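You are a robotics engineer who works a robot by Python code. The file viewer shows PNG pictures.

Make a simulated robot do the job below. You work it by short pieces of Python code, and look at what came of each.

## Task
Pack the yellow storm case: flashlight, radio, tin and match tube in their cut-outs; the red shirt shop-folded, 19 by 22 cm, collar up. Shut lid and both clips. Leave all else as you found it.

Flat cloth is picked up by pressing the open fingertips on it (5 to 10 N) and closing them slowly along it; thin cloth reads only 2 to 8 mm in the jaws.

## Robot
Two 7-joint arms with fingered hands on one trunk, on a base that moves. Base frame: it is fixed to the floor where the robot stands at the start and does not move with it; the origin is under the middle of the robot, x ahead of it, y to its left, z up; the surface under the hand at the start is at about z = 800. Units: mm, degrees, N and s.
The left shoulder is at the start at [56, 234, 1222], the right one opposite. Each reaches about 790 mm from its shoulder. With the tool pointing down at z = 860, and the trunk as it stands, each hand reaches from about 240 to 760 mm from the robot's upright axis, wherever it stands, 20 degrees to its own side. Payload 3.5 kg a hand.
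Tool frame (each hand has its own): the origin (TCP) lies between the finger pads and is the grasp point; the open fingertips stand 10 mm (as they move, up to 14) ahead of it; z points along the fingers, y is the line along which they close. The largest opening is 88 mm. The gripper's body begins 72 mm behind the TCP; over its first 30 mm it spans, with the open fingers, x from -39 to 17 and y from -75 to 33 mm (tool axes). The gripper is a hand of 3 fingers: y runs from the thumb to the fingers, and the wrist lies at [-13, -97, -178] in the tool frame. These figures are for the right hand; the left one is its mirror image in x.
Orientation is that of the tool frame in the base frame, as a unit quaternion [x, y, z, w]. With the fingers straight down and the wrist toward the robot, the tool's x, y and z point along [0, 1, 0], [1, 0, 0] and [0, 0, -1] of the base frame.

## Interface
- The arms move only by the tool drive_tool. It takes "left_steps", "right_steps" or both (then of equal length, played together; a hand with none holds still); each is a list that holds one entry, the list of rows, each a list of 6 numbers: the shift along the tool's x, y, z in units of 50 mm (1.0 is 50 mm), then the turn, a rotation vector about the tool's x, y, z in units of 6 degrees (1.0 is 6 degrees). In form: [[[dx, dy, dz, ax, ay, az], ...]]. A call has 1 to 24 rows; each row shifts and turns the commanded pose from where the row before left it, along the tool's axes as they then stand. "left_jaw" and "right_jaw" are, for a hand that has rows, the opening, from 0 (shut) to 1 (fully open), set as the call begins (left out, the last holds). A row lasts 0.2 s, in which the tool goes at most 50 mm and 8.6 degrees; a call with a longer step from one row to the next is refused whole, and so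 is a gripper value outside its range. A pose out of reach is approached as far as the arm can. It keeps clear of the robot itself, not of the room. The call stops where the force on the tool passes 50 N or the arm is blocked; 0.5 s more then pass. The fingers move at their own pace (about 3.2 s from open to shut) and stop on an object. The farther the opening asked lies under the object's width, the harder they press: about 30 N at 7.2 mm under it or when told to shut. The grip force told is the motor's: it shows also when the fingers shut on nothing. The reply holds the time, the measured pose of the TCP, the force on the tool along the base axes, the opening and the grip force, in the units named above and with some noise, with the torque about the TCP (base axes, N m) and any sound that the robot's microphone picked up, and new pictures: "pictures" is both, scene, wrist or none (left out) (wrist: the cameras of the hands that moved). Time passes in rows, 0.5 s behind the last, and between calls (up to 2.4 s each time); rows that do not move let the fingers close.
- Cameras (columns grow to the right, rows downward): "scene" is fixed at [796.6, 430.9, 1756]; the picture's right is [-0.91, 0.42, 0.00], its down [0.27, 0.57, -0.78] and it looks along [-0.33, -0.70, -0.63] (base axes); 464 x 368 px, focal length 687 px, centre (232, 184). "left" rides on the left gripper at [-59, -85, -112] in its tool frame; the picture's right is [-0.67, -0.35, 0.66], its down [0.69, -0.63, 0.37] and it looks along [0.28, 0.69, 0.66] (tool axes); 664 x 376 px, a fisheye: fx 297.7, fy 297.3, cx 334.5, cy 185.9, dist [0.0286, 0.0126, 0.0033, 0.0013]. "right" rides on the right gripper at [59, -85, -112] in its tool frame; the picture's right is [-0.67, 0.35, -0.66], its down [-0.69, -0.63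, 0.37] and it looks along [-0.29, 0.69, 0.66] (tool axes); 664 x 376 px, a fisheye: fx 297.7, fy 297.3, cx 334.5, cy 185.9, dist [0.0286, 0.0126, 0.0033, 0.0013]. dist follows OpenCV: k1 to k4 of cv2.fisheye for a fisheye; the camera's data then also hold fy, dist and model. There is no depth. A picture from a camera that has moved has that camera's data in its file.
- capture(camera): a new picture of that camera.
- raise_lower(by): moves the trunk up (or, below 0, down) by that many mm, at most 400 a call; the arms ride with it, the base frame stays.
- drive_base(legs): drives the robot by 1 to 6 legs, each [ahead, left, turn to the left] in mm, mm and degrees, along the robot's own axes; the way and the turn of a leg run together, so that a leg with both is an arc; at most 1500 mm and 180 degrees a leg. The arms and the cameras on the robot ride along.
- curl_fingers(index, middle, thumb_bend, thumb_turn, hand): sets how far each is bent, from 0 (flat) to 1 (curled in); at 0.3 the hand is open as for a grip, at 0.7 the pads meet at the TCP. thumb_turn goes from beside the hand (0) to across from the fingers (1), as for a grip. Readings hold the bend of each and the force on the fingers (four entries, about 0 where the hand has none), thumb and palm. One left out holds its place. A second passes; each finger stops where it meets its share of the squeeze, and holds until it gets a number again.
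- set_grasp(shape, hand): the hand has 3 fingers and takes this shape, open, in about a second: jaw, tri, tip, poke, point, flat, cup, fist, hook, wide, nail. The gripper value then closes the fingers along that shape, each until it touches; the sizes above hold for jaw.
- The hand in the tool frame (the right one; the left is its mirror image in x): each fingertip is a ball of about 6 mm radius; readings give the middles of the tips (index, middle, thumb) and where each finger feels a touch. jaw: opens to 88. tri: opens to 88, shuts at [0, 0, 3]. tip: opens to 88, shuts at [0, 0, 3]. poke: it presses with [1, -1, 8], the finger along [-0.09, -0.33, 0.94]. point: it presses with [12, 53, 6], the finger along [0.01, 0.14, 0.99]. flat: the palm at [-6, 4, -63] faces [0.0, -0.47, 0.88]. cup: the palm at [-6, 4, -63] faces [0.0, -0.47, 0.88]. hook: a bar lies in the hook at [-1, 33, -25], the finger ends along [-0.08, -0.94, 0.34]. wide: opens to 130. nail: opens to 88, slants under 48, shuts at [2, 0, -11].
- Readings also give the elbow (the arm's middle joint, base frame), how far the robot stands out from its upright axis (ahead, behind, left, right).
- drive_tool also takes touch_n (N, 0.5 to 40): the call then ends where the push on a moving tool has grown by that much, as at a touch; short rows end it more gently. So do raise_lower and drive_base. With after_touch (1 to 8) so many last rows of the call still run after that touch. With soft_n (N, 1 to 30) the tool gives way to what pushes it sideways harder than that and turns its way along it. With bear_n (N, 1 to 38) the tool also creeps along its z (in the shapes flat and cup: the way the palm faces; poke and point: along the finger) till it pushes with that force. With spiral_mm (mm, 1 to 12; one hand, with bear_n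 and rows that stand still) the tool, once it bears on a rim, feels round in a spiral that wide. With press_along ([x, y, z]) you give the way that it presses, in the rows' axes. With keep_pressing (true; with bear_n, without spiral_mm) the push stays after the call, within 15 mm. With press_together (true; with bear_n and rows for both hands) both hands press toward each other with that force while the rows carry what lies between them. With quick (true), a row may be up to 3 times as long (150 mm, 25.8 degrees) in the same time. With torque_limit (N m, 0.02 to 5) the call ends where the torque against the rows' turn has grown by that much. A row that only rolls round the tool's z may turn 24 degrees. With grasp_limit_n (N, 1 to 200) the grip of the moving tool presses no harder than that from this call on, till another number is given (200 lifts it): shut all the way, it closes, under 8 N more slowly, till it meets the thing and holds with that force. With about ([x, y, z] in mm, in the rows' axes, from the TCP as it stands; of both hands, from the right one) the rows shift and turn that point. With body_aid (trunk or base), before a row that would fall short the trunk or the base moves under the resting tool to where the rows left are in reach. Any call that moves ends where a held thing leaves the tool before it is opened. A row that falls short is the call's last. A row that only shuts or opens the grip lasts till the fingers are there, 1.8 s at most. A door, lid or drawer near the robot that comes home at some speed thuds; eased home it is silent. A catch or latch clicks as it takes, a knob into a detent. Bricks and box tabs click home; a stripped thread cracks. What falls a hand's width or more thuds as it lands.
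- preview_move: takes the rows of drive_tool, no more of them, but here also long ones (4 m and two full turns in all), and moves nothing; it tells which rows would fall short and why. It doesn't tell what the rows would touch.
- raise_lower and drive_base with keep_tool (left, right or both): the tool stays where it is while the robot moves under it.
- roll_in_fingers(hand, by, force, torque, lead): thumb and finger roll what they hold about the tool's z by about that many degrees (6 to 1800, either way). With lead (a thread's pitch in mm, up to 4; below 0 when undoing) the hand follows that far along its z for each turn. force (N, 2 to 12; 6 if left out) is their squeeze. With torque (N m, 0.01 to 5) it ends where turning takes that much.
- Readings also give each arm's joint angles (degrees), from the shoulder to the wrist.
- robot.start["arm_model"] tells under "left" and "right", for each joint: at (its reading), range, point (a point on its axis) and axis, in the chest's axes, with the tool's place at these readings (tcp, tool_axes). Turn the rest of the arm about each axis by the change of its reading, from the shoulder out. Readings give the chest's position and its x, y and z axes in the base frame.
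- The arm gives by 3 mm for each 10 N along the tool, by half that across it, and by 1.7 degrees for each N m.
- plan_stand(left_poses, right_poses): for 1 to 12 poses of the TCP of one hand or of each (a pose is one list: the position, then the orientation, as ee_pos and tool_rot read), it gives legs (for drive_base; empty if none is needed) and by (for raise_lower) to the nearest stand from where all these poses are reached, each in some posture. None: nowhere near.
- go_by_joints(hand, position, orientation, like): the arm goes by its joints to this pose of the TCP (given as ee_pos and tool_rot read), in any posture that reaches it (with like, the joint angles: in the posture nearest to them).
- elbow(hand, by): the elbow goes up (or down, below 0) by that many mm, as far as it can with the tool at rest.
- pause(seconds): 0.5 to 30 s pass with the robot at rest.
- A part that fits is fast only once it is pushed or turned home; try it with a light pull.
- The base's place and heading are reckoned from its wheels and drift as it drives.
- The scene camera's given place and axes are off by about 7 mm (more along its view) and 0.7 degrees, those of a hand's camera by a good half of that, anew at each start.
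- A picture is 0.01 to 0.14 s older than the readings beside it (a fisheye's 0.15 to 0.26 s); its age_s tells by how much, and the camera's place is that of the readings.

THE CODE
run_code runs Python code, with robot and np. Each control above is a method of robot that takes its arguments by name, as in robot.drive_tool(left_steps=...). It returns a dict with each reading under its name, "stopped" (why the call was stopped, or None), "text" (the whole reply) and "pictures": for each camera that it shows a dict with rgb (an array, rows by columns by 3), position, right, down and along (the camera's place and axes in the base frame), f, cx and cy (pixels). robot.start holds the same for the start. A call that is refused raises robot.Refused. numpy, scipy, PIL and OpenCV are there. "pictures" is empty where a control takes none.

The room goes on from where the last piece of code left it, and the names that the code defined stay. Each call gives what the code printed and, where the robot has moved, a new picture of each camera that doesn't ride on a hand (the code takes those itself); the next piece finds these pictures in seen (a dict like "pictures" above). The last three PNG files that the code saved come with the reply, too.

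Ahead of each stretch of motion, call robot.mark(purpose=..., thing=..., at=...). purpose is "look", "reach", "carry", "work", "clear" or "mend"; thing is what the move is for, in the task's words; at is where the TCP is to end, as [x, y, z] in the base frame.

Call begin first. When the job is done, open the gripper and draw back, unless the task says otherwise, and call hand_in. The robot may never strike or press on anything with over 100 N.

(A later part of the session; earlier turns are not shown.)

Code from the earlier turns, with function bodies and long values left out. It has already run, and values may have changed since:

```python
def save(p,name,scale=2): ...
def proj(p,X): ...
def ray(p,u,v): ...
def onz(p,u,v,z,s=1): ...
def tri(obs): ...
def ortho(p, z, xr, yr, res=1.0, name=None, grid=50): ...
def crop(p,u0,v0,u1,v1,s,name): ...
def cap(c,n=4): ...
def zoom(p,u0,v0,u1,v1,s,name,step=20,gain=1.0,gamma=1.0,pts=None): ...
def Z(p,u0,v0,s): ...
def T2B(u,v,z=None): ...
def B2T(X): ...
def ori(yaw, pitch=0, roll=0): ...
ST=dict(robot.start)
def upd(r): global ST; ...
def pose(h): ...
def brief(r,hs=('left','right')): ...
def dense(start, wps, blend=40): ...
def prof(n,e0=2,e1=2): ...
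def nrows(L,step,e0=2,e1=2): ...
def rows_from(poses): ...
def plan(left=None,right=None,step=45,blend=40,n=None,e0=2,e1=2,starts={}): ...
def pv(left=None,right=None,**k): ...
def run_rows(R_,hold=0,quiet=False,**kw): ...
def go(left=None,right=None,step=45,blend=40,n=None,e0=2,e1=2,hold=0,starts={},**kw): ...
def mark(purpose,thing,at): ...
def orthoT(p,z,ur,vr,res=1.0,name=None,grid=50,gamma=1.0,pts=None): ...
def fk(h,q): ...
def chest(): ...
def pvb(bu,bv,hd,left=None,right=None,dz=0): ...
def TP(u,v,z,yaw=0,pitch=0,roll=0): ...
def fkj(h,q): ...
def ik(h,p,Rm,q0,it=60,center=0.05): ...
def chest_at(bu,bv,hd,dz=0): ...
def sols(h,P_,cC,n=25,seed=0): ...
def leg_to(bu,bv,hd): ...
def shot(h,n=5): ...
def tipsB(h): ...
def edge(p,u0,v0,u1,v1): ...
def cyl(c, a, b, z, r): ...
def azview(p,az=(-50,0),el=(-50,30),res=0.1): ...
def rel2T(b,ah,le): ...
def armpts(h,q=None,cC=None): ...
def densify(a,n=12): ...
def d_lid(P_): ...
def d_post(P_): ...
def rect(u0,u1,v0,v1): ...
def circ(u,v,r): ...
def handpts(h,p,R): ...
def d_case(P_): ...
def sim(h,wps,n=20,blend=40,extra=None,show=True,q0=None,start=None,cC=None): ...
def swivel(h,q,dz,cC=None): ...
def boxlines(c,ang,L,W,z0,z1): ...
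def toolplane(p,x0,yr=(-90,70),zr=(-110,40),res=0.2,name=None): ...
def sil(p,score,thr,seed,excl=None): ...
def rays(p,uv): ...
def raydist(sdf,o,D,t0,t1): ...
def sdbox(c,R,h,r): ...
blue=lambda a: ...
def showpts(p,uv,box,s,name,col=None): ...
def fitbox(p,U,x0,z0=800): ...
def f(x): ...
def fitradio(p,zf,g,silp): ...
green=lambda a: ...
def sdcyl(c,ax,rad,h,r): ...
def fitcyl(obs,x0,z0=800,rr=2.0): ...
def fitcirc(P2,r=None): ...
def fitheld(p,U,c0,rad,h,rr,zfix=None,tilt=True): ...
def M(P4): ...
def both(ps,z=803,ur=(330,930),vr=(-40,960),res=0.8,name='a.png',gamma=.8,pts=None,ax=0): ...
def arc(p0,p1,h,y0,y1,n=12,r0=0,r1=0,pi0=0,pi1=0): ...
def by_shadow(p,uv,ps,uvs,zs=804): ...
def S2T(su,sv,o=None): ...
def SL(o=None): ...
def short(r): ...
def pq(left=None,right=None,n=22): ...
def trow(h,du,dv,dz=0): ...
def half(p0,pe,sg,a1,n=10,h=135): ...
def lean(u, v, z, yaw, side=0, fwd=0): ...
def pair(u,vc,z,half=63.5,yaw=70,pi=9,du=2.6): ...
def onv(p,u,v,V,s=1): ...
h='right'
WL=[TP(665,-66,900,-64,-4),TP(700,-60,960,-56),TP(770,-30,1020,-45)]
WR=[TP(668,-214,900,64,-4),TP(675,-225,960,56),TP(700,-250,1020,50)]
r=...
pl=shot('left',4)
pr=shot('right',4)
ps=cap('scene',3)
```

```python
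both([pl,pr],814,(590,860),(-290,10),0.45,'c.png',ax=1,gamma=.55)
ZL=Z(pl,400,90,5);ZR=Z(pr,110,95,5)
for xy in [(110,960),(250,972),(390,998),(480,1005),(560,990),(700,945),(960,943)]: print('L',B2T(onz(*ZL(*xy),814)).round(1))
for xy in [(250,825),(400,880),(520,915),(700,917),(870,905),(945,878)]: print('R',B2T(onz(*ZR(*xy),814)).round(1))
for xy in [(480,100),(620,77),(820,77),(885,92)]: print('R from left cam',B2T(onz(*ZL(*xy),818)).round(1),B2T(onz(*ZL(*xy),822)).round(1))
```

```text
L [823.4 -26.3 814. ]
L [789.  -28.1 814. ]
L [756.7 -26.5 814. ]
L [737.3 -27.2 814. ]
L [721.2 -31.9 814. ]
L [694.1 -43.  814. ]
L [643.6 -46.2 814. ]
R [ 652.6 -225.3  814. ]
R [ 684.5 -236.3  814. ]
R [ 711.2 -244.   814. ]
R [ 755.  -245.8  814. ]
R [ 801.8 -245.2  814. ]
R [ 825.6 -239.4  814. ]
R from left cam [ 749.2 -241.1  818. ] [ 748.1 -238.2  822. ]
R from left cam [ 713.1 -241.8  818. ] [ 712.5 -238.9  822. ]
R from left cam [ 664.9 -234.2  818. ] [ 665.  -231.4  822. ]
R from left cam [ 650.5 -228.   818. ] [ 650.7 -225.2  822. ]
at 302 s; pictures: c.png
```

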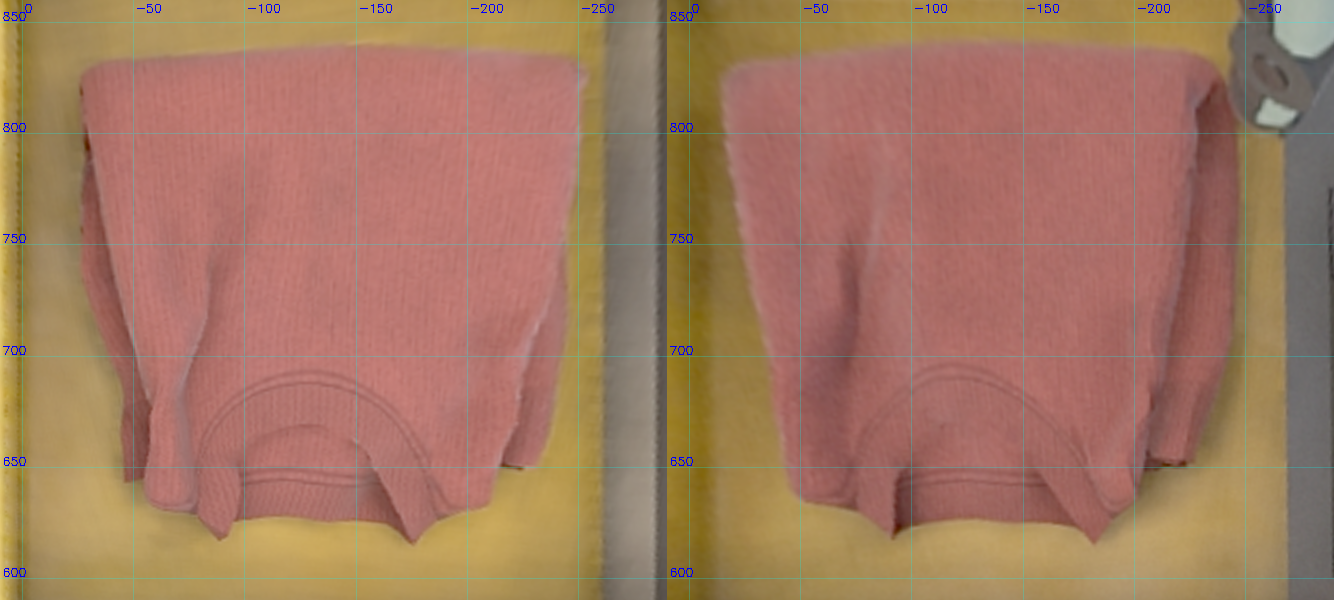

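```python
WR=[lean(735,-195,930,22,-3),lean(748,-178,850,8,-6)]
r=pv(right=WR+[lean(748,-178,818,8,-6),lean(748,-222,818,8,-6)])
sim('right',WR+[lean(748,-178,818,8,-6),lean(748,-222,818,8,-6)],5,blend=5)
if 'every row' in r['text']:
    mark('reach','red shirt',T2B(748,-178,820))
    r=go(right=WR+[lean(748,-178,834,8,-6)],step=28,blend=20,e0=2,e1=2,right_jaw=0.68)
    r=go(right=[lean(748,-178,812,8,-6)],step=4,e0=0,e1=0,touch_n=5)
pl=shot('left',3); pr=shot('right',2)
zoom(pl,400,60,660,310,4,'a.png',gamma=.55);save(pr,'r.png')
```

```text
every row is in reach
right fingertips at the last pose, as now bent (base frame): [[715.0, -369.0, 813.0], [714.0, -382.0, 815.0], [660.0, -369.0, 816.0]]
[ 700. -249. 1020.] [ 69.  52. -54.  92. 100. -72.  21.] e0 elb [ 450. -535. 1165.] arm-lid 279 post 721 | hand-lid 170 case 113
[ 714. -228.  985.] [ 70.  47. -59.  91.  86. -70.  38.] e0 elb [ 461. -514. 1152.] arm-lid 268 post 741 | hand-lid 143 case 78
[ 727. -207.  949.] [ 70.  40. -62.  87.  73. -71.  54.] e0 elb [ 472. -483. 1136.] arm-lid 255 post 756 | hand-lid 118 case 42
[ 740. -189.  902.] [ 69.  32. -65.  79.  63. -74.  68.] e0 elb [ 478. -445. 1111.] arm-lid 238 post 773 | hand-lid 93 case 0
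[ 748. -178.  839.] [ 66.  22. -68.  66.  52. -73.  77.] e0 elb [ 473. -400. 1079.] arm-lid 218 post 798 | hand-lid 88 case 0
[ 748. -222.  818.] [ 62.  27. -67.  68.  50. -68.  74.] e0 elb [ 463. -431. 1070.] arm-lid 213 post 765 | hand-lid 97 case 0
t 305.2 stopped: None
  right pos [ 697.9 -327.7  833.8] T [ 750.2 -178.1  833.8] yaw -4.0 z [-0.019, -0.108, -0.994] F [-0.6, 0.8, 2.5] w 59.1 gf 0.0 ff [0.0, 0.1, 0.0, 0.1, 0.1, 0.0]
   right joints allow a turn about the tool's z of: [60.0, -70.0]
t 306.6 stopped: stopped in row 4 (right hand): the force on the tool changed by as much as was asked; the commanded pose now lies on the row's line, as far along as the tool got
  right pos [ 697.5 -327.2  828.6] T [ 749.7 -177.6  828.6] yaw -3.8 z [-0.018, -0.107, -0.994] F [-1.1, 0.3, 4.6] w 58.8 gf 0.1 ff [0.1, 0.0, 0.1, 0.0, 0.0, 0.0]
   right joints allow a turn about the tool's z of: [50.0, -70.0] | stopped in row 4 (right hand): the force on the tool changed by as much as was asked; the commanded pose now lies on the row's line, as far along as the tool got
at 307 s; pictures: scene, a.png, r.png
```

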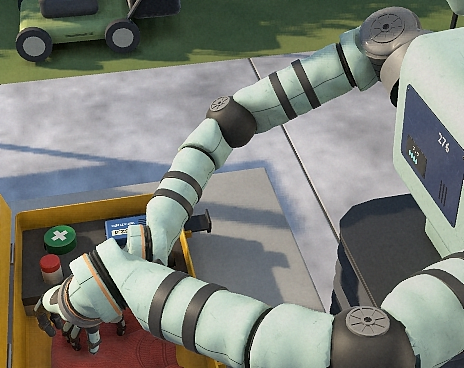

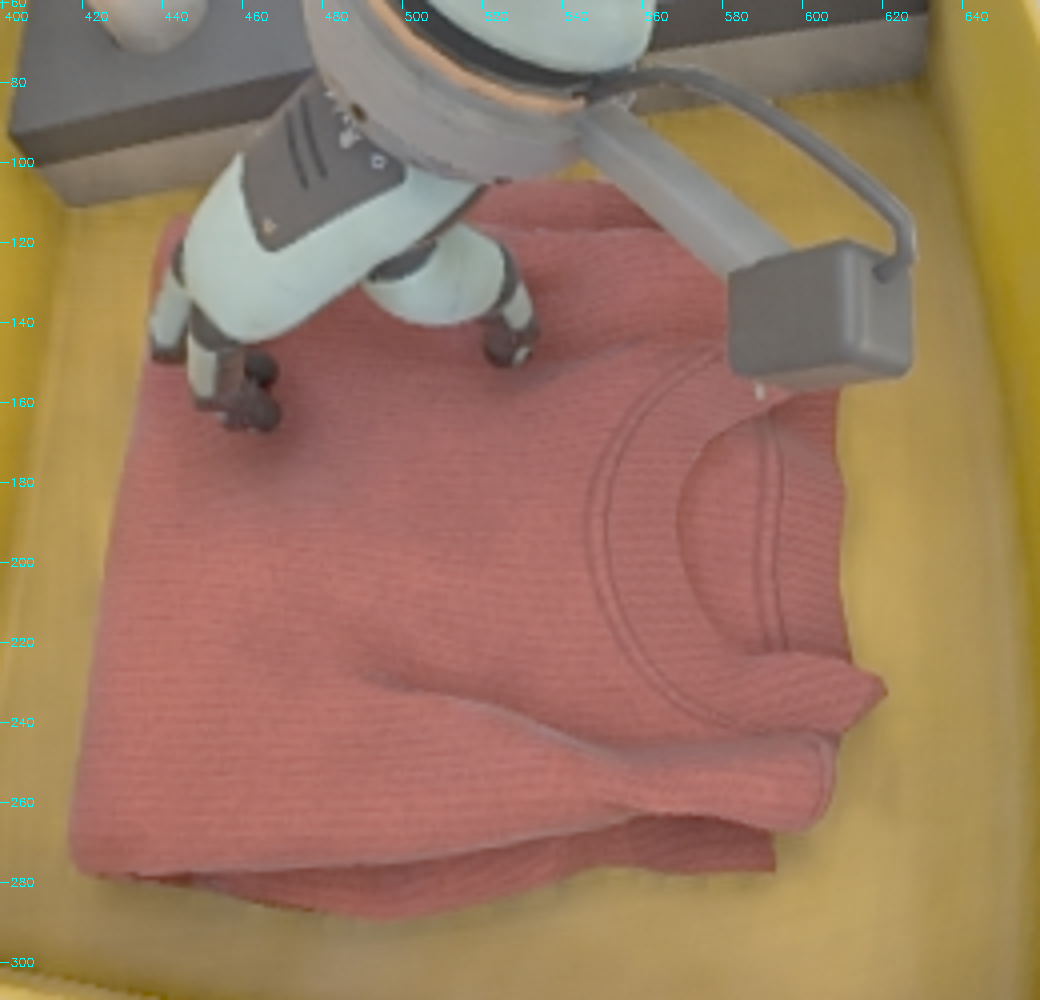

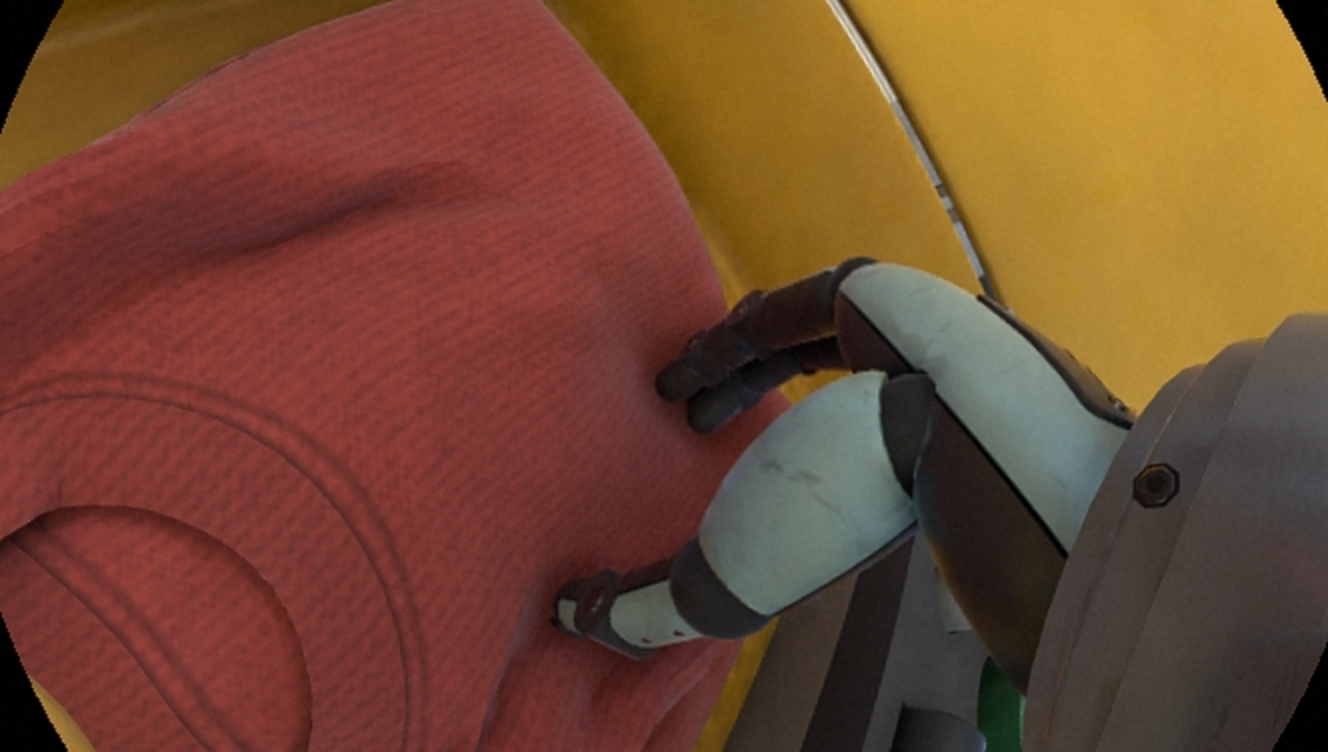

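```python
mark('work','red shirt (square it against the foam)',T2B(750,-218,828))
r=go(right=[lean(749.5,-198,828,8,-6)],step=6,e0=1,e1=1,hold=1)
pl=shot('left',3); pr=shot('right',2);ps=cap('scene',3)
zoom(pl,400,60,660,310,4,'a.png',gamma=.55);save(pr,'r.png')
both([pl],814,(590,860),(-290,10),0.45,'c.png',ax=1,gamma=.55)
```

```text
t 308.2 stopped: None
  right pos [ 693.4 -346.5  828.3] T [ 749.6 -197.4  828.3] yaw -3.8 z [-0.019, -0.097, -0.995] F [-0.4, 2.1, 5.2] w 33.3 gf 1.2 ff [0.0, 0.0, 0.0, 0.0, 0.0, 0.0]
   right joints allow a turn about the tool's z of: [60.0, -70.0]
at 309 s; pictures: scene, a.png, r.png, c.png
```

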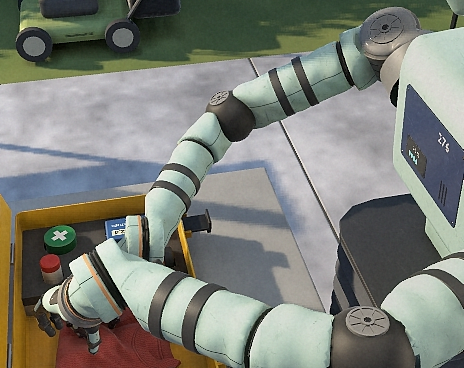

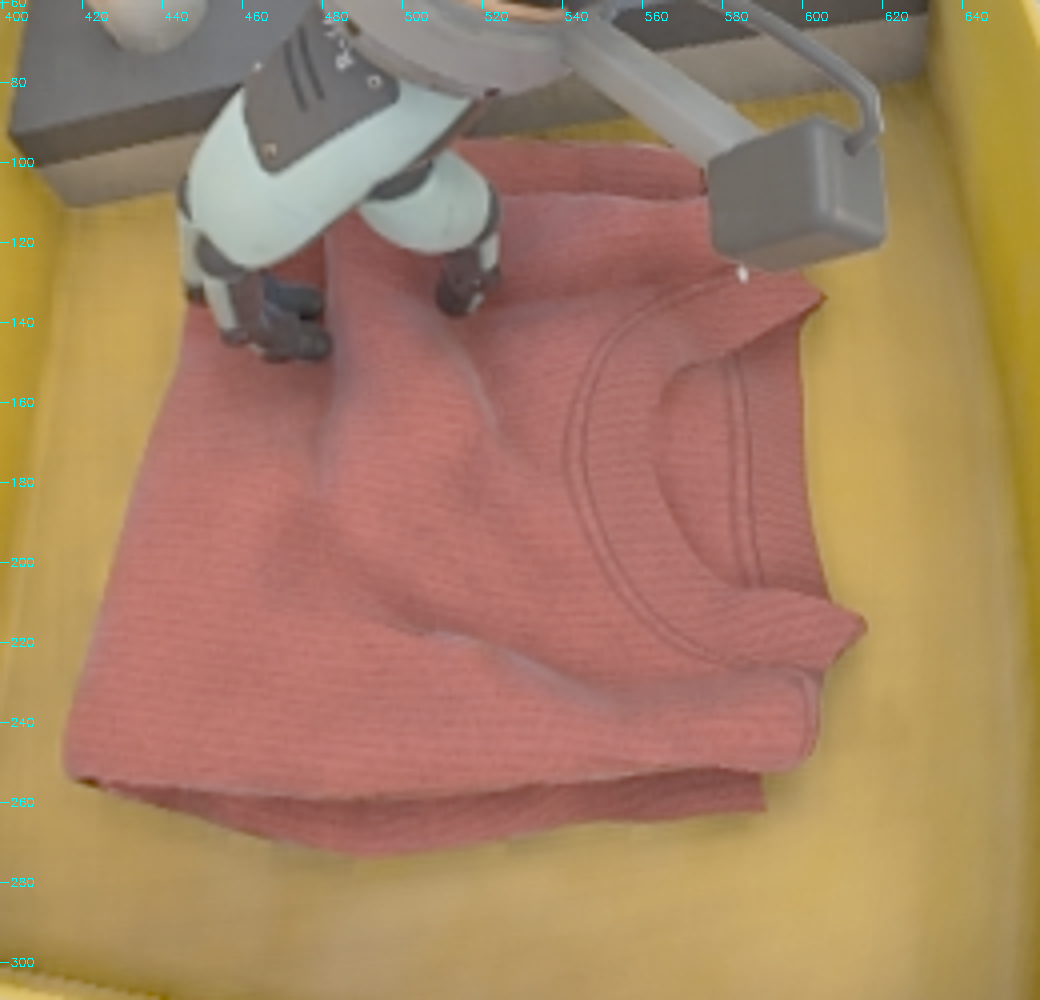

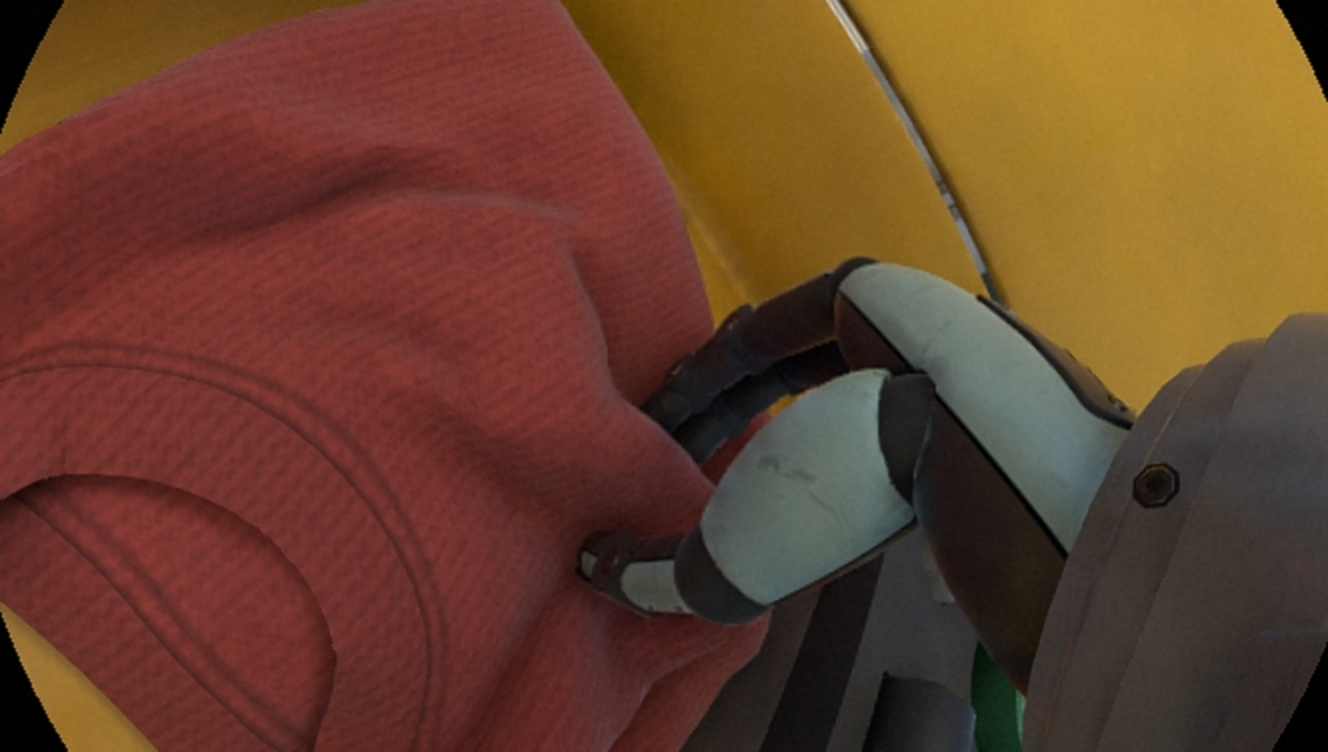

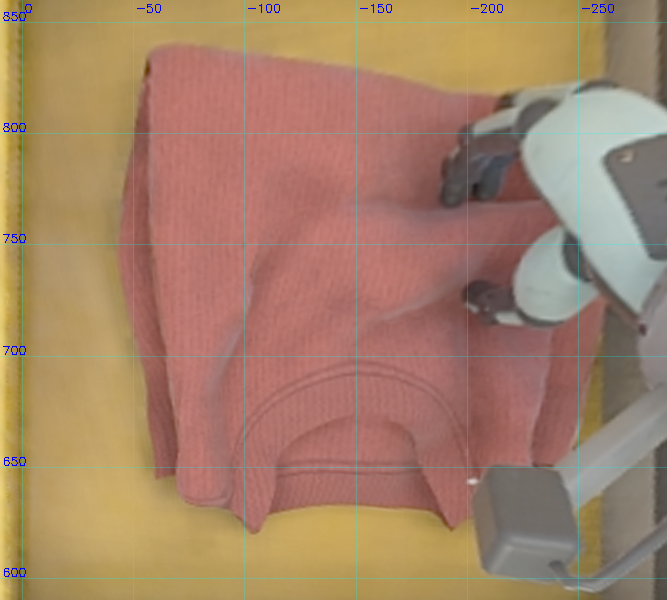

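```python
print(ST['right_fingertips'],ST['right_bend'])
r=go(right=[lean(749.5,-214,829,8,-6)],n=5,e0=0,e1=1,hold=1,right_jaw=0.70)
print(ST['right_fingertips'],ST['right_bend'])
pl=shot('left',3); pr=shot('right',2);ps=cap('scene',3)
zoom(pl,400,60,660,310,4,'a.png',gamma=.55);save(pr,'r.png')
both([pl],814,(590,860),(-290,10),0.45,'c.png',ax=1,gamma=.55)
```

```text
[[4.9, 20.4, 2.4], [-8.6, 21.7, 3.0], [-0.1, -23.1, 2.0]] [0.56, 0.55, 0.53, 1.0]
t 313.3 stopped: None
  right pos [ 689.6 -363.3  828.8] T [ 749.3 -214.6  828.8] yaw -3.9 z [-0.023, -0.104, -0.994] F [-0.3, 1.3, 3.4] w 35.8 gf 6.9 ff [0.0, 0.0, 0.0, 0.1, 0.0, 0.0]
   right joints allow a turn about the tool's z of: [60.0, -70.0]
[[4.9, 20.4, 2.4], [-8.8, 28.4, 2.8], [0.6, -15.4, 2.2]] [0.56, 0.5, 0.6, 1.0]
at 315 s; pictures: scene, a.png, r.png, c.png
```

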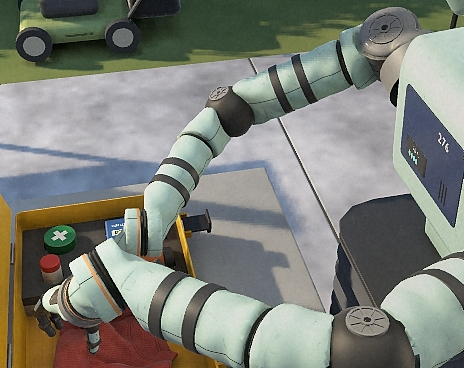

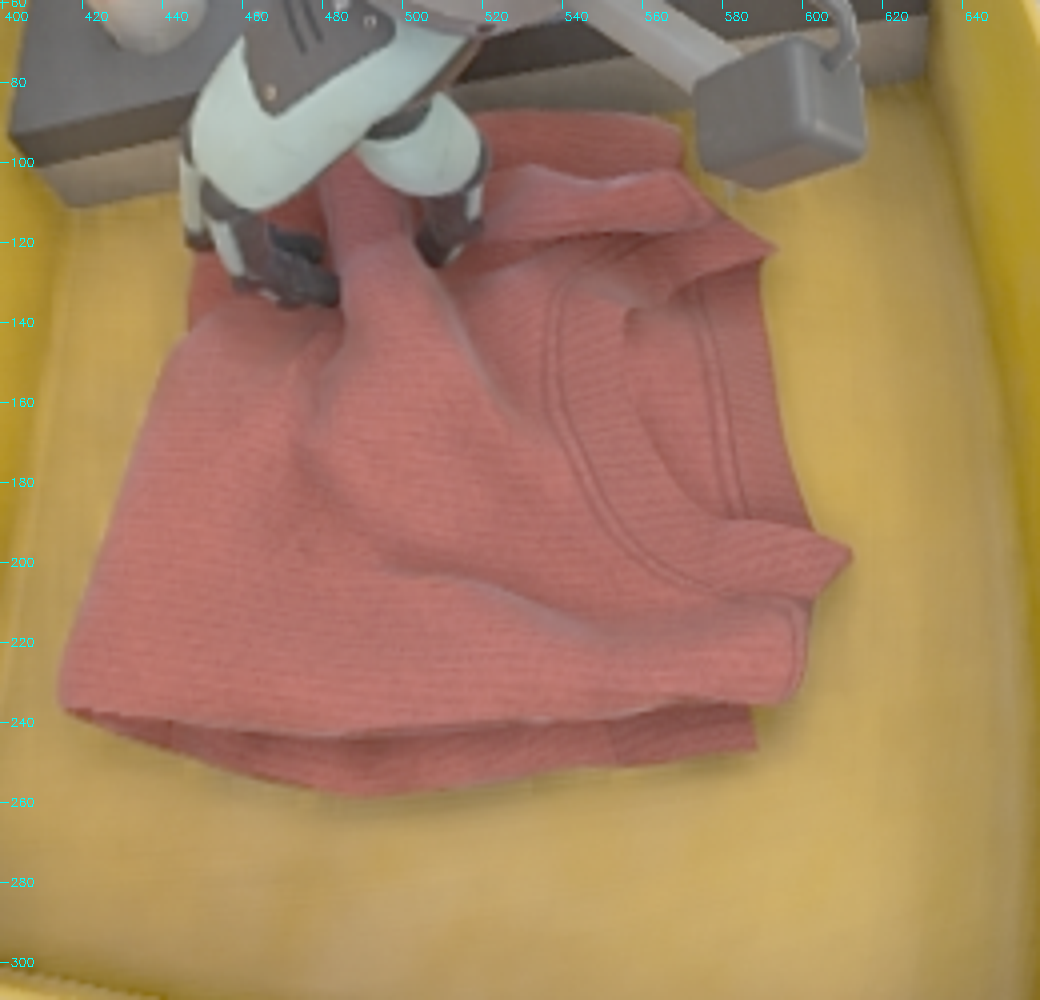

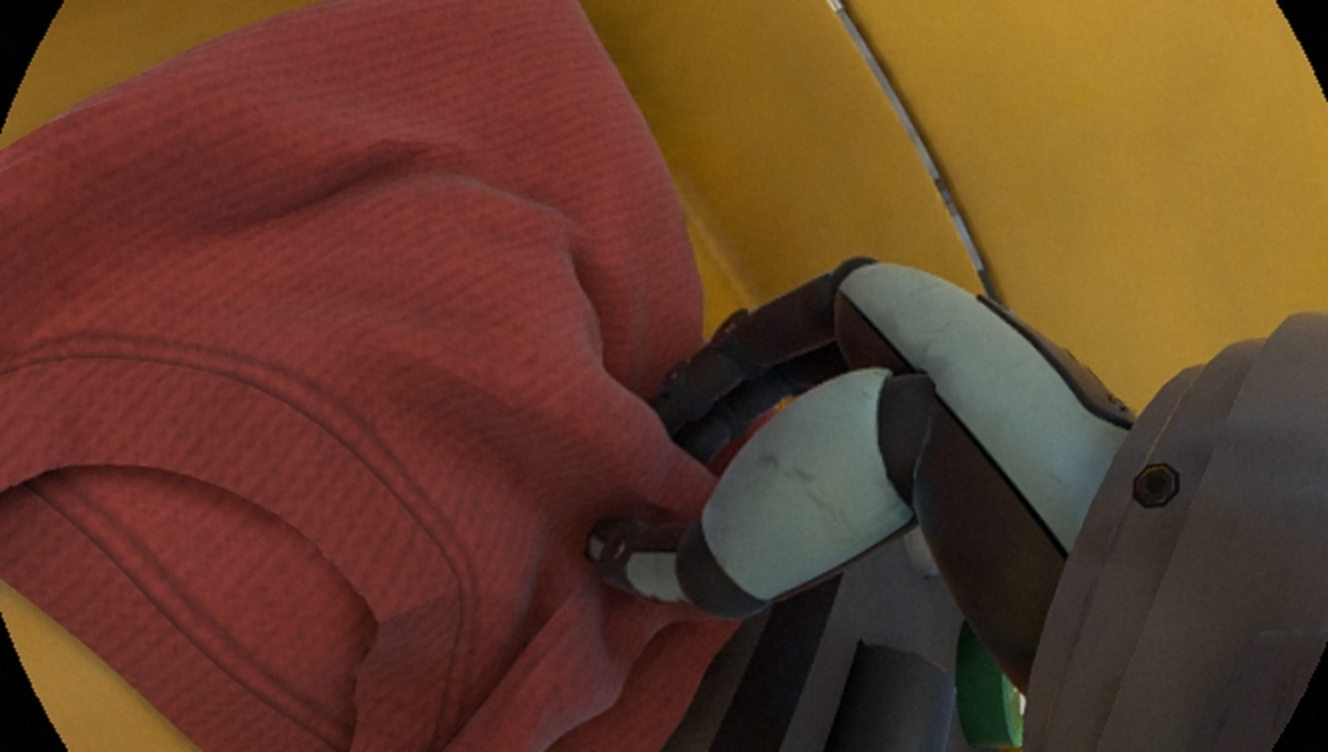

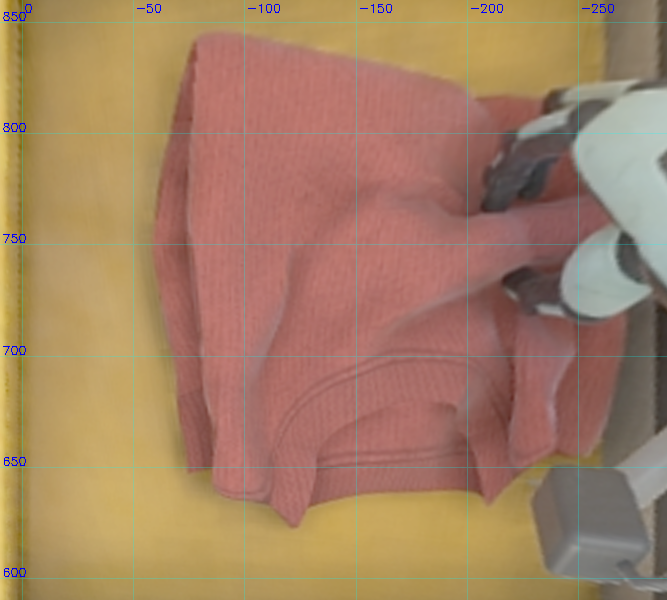

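```python
mark('mend','red shirt (draw the ridge out)',T2B(749,-215,832))
r=go(right=[lean(749.5,-215,832,8,-6)],n=3,e0=0,e1=0,hold=2,right_jaw=0.85)
print(ST['right_fingertips'],ST['right_bend'])
pl=shot('left',3); pr=shot('right',2);ps=cap('scene',3)
zoom(pl,400,60,660,310,4,'a.png',gamma=.55);save(pr,'r.png')
both([pl],814,(590,860),(-290,10),0.45,'c.png',ax=1,gamma=.55)
```

```text
t 316.3 stopped: None
  right pos [ 689.5 -364.7  831.1] T [ 749.5 -216.   831.1] yaw -3.9 z [-0.025, -0.102, -0.994] F [-1.2, 1.1, 1.5] w 73.1 gf 6.3 ff [0.1, 0.0, 0.1, 0.1, 0.1, 0.0]
   right joints allow a turn about the tool's z of: [70.0, -70.0]
[[4.6, 38.9, 4.4], [-9.7, 43.0, 2.6], [0.5, -39.1, 3.1]] [0.4, 0.37, 0.36, 0.98]
at 317 s; pictures: scene, a.png, r.png, c.png
```

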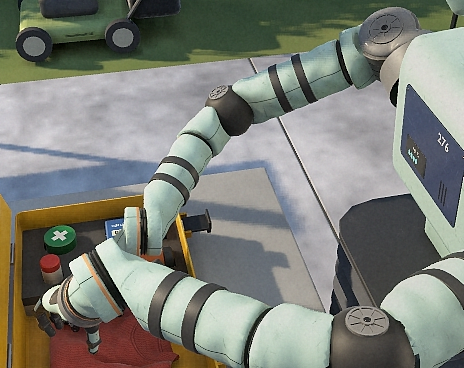

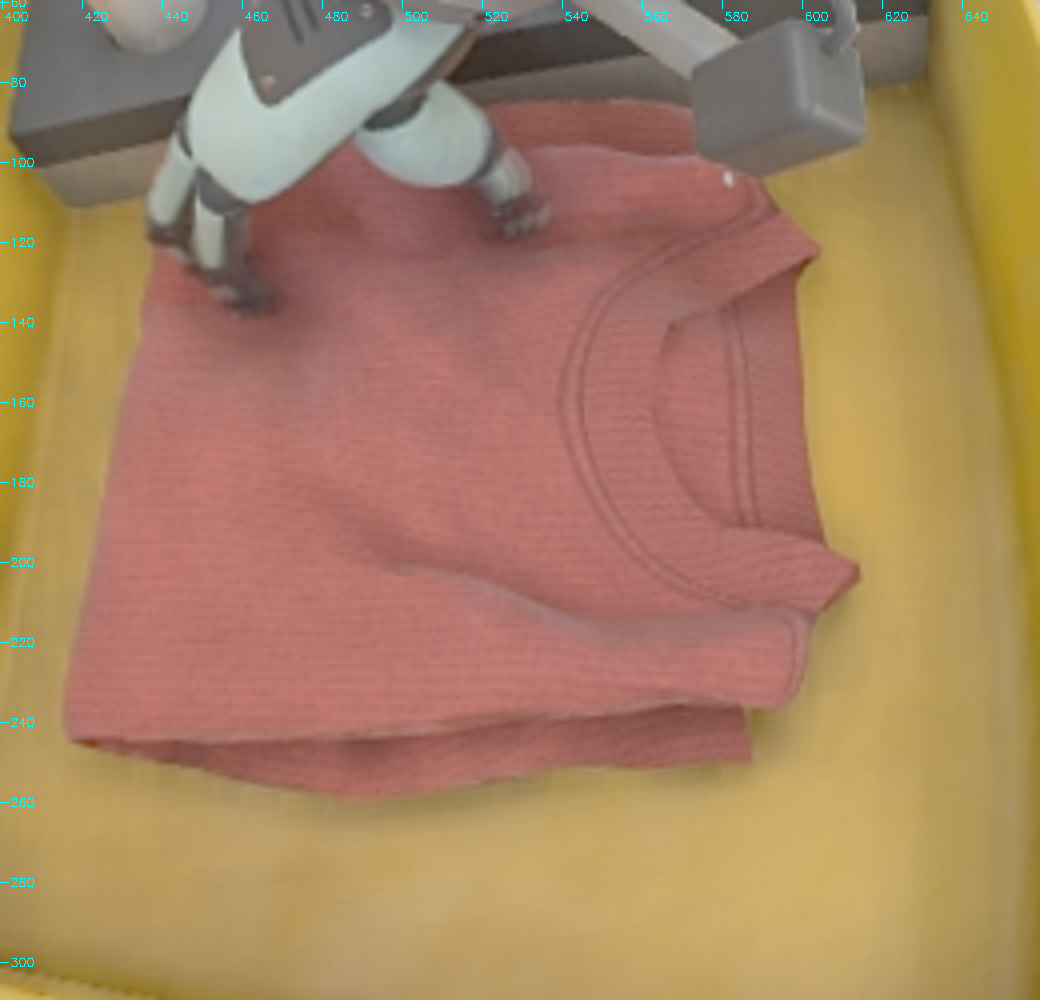

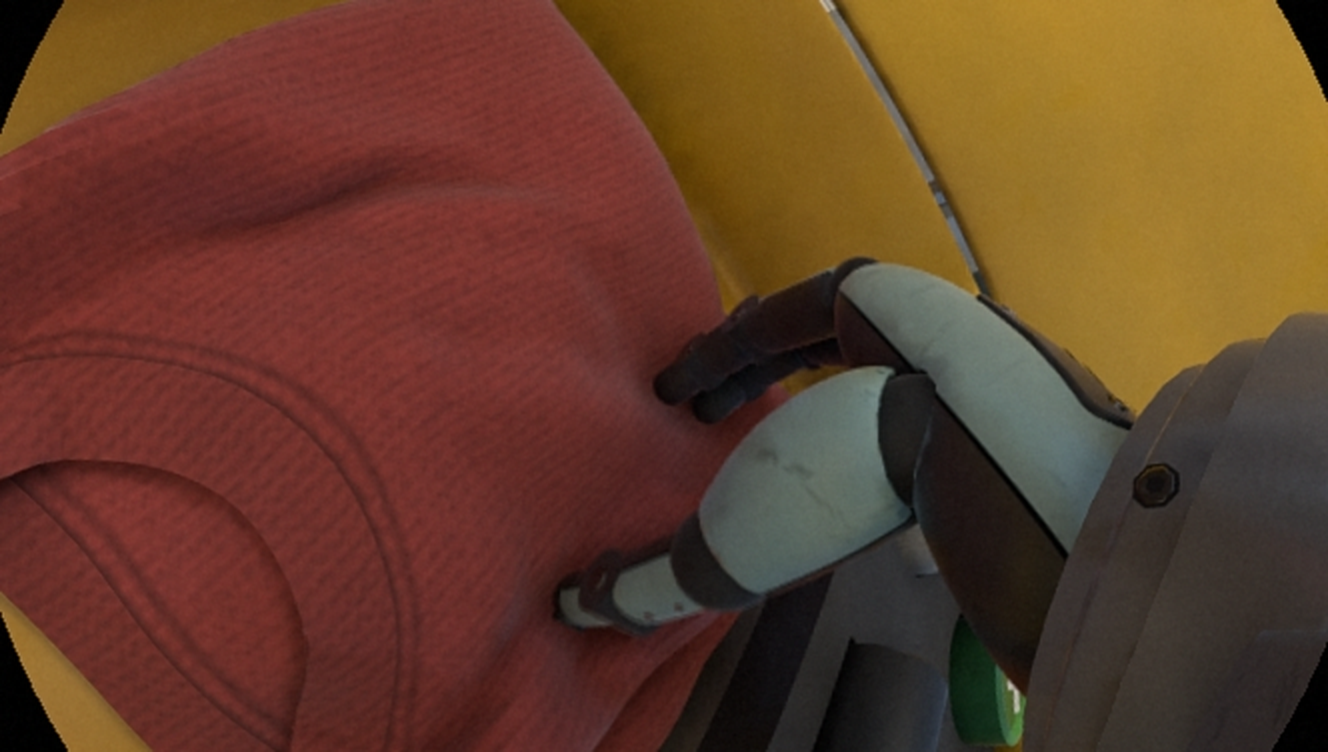

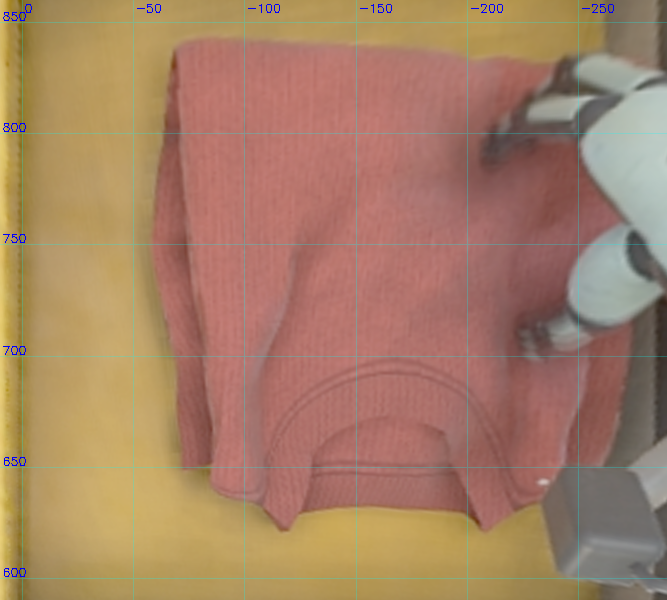

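```python
mark('work','red shirt (square it against the foam)',T2B(749,-228,831))
r=go(right=[lean(749.5,-228,830.5,8,-7)],n=3,e0=0,e1=1,right_jaw=0.8)
print(ST['right_fingertips'],ST['right_bend'])
pl=shot('left',2);p1=pl
mark('clear','red shirt',T2B(700,-260,1010))
WR=[lean(749,-226,880,8,-6),lean(730,-235,950,22,-3),TP(700,-255,1020,45)]
r=go(right=WR,step=30,blend=20,e0=2,e1=2,hold=1)
pl=shot('left',3); pr=shot('right',3);ps=cap('scene',3)
save(pl,'l.png');save(pr,'r.png')
both([p1,pl,pr],814,(590,860),(-300,-20),0.6,'c.png',ax=1,gamma=.55)
```

```text
t 318.4 stopped: None
  right pos [ 687.2 -375.5  830.6] T [ 749.5 -227.   830.6] yaw -3.9 z [-0.021, -0.115, -0.993] F [-1.1, 1.7, 2.4] w 71.7 gf 8.6 ff [0.0, 0.0, 0.0, 0.0, 0.1, 0.1]
   right joints allow a turn about the tool's z of: [70.0, -70.0]
[[5.0, 42.5, 4.6], [-9.1, 40.9, 3.6], [0.1, -41.9, 3.3]] [0.37, 0.38, 0.37, 0.98]
t 319.5 stopped: stopped in row 4 (right hand): the held thing left the tool; the commanded pose is now the measured one
  right pos [ 681.5 -376.3  895.3] T [ 744.  -229.   895.3] yaw -0.9 z [-0.022, -0.097, -0.995] F [-0.1, -0.5, 0.2] w 69.2 gf 0.1 ff [0.0, 0.0, 0.0, 0.0, 0.0, 0.0]
   right joints allow a turn about the tool's z of: [90.0, -90.0] | stopped in row 4 (right hand): the held thing left the tool; the commanded pose is now the measured one
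at 319 s; pictures: scene, l.png, r.png, c.png
```

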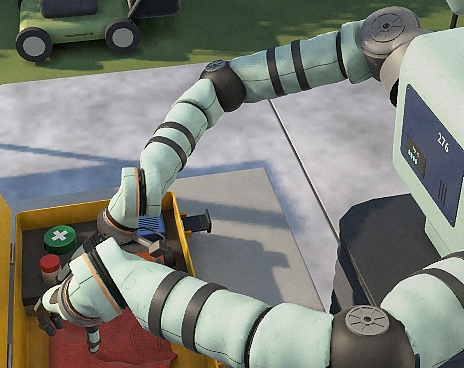

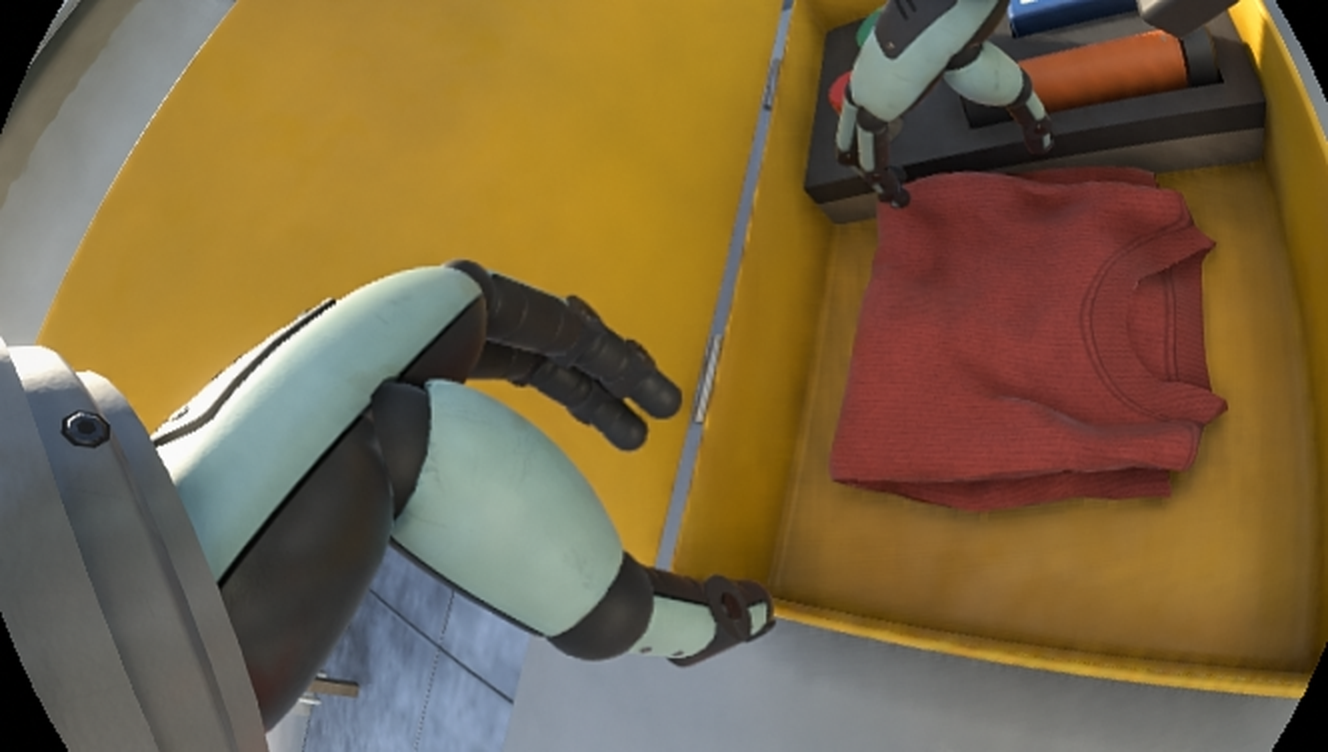

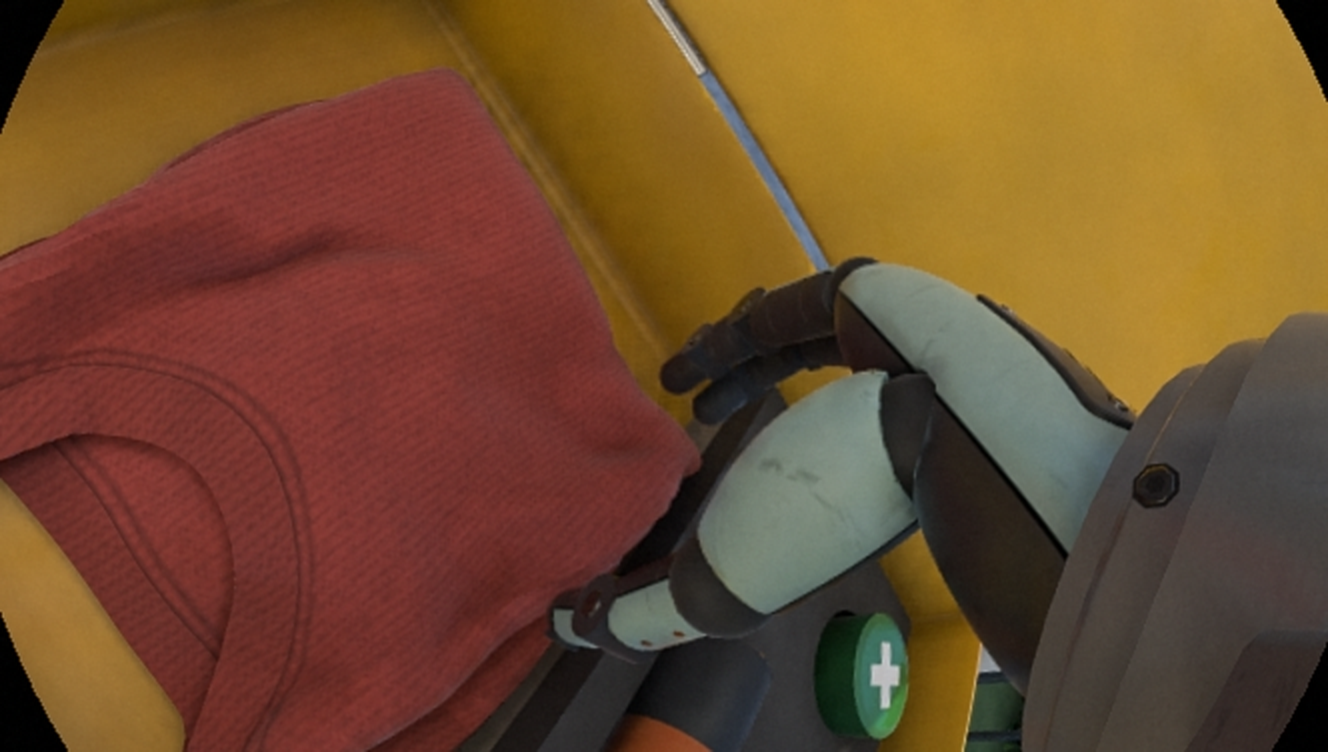

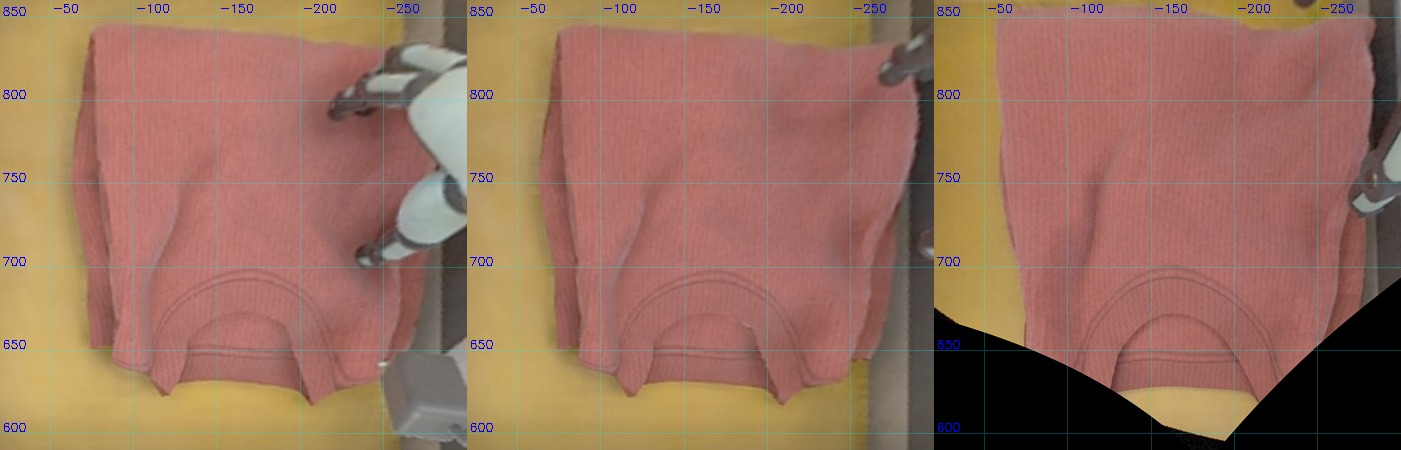

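```python
mark('clear','red shirt',T2B(490,-300,1020))
WR=[lean(725,-232,975,18,-3),TP(620,-262,1025,25,10),TP(490,-300,1020,30,20)]
r=pv(right=WR)
if 'every row' in r['text']:
    r=go(right=WR,step=40,blend=40,e0=1,e1=2,hold=1,right_jaw=0.0,grasp_limit_n=30)
pl=shot('left',4); pr=shot('right',4);ps=cap('scene',3)
save(pl,'l.png');save(pr,'r.png')
```

```text
right hand would fall short: row 17, 18, 19, 20 (row 17: joint 4 at its end (1 is at the shoulder); short by 7.0 mm and 1.0 degrees; the last pose is in reach with the trunk moved by 50.0 mm; with body_aid the robot looks for a place from which the rows are in reach)
right fingertips at the last pose, as now bent (base frame): [[454.0, -377.0, 1031.0], [458.0, -391.0, 1031.0], [381.0, -406.0, 1003.0]]
at 319 s; pictures: scene, l.png, r.png
```

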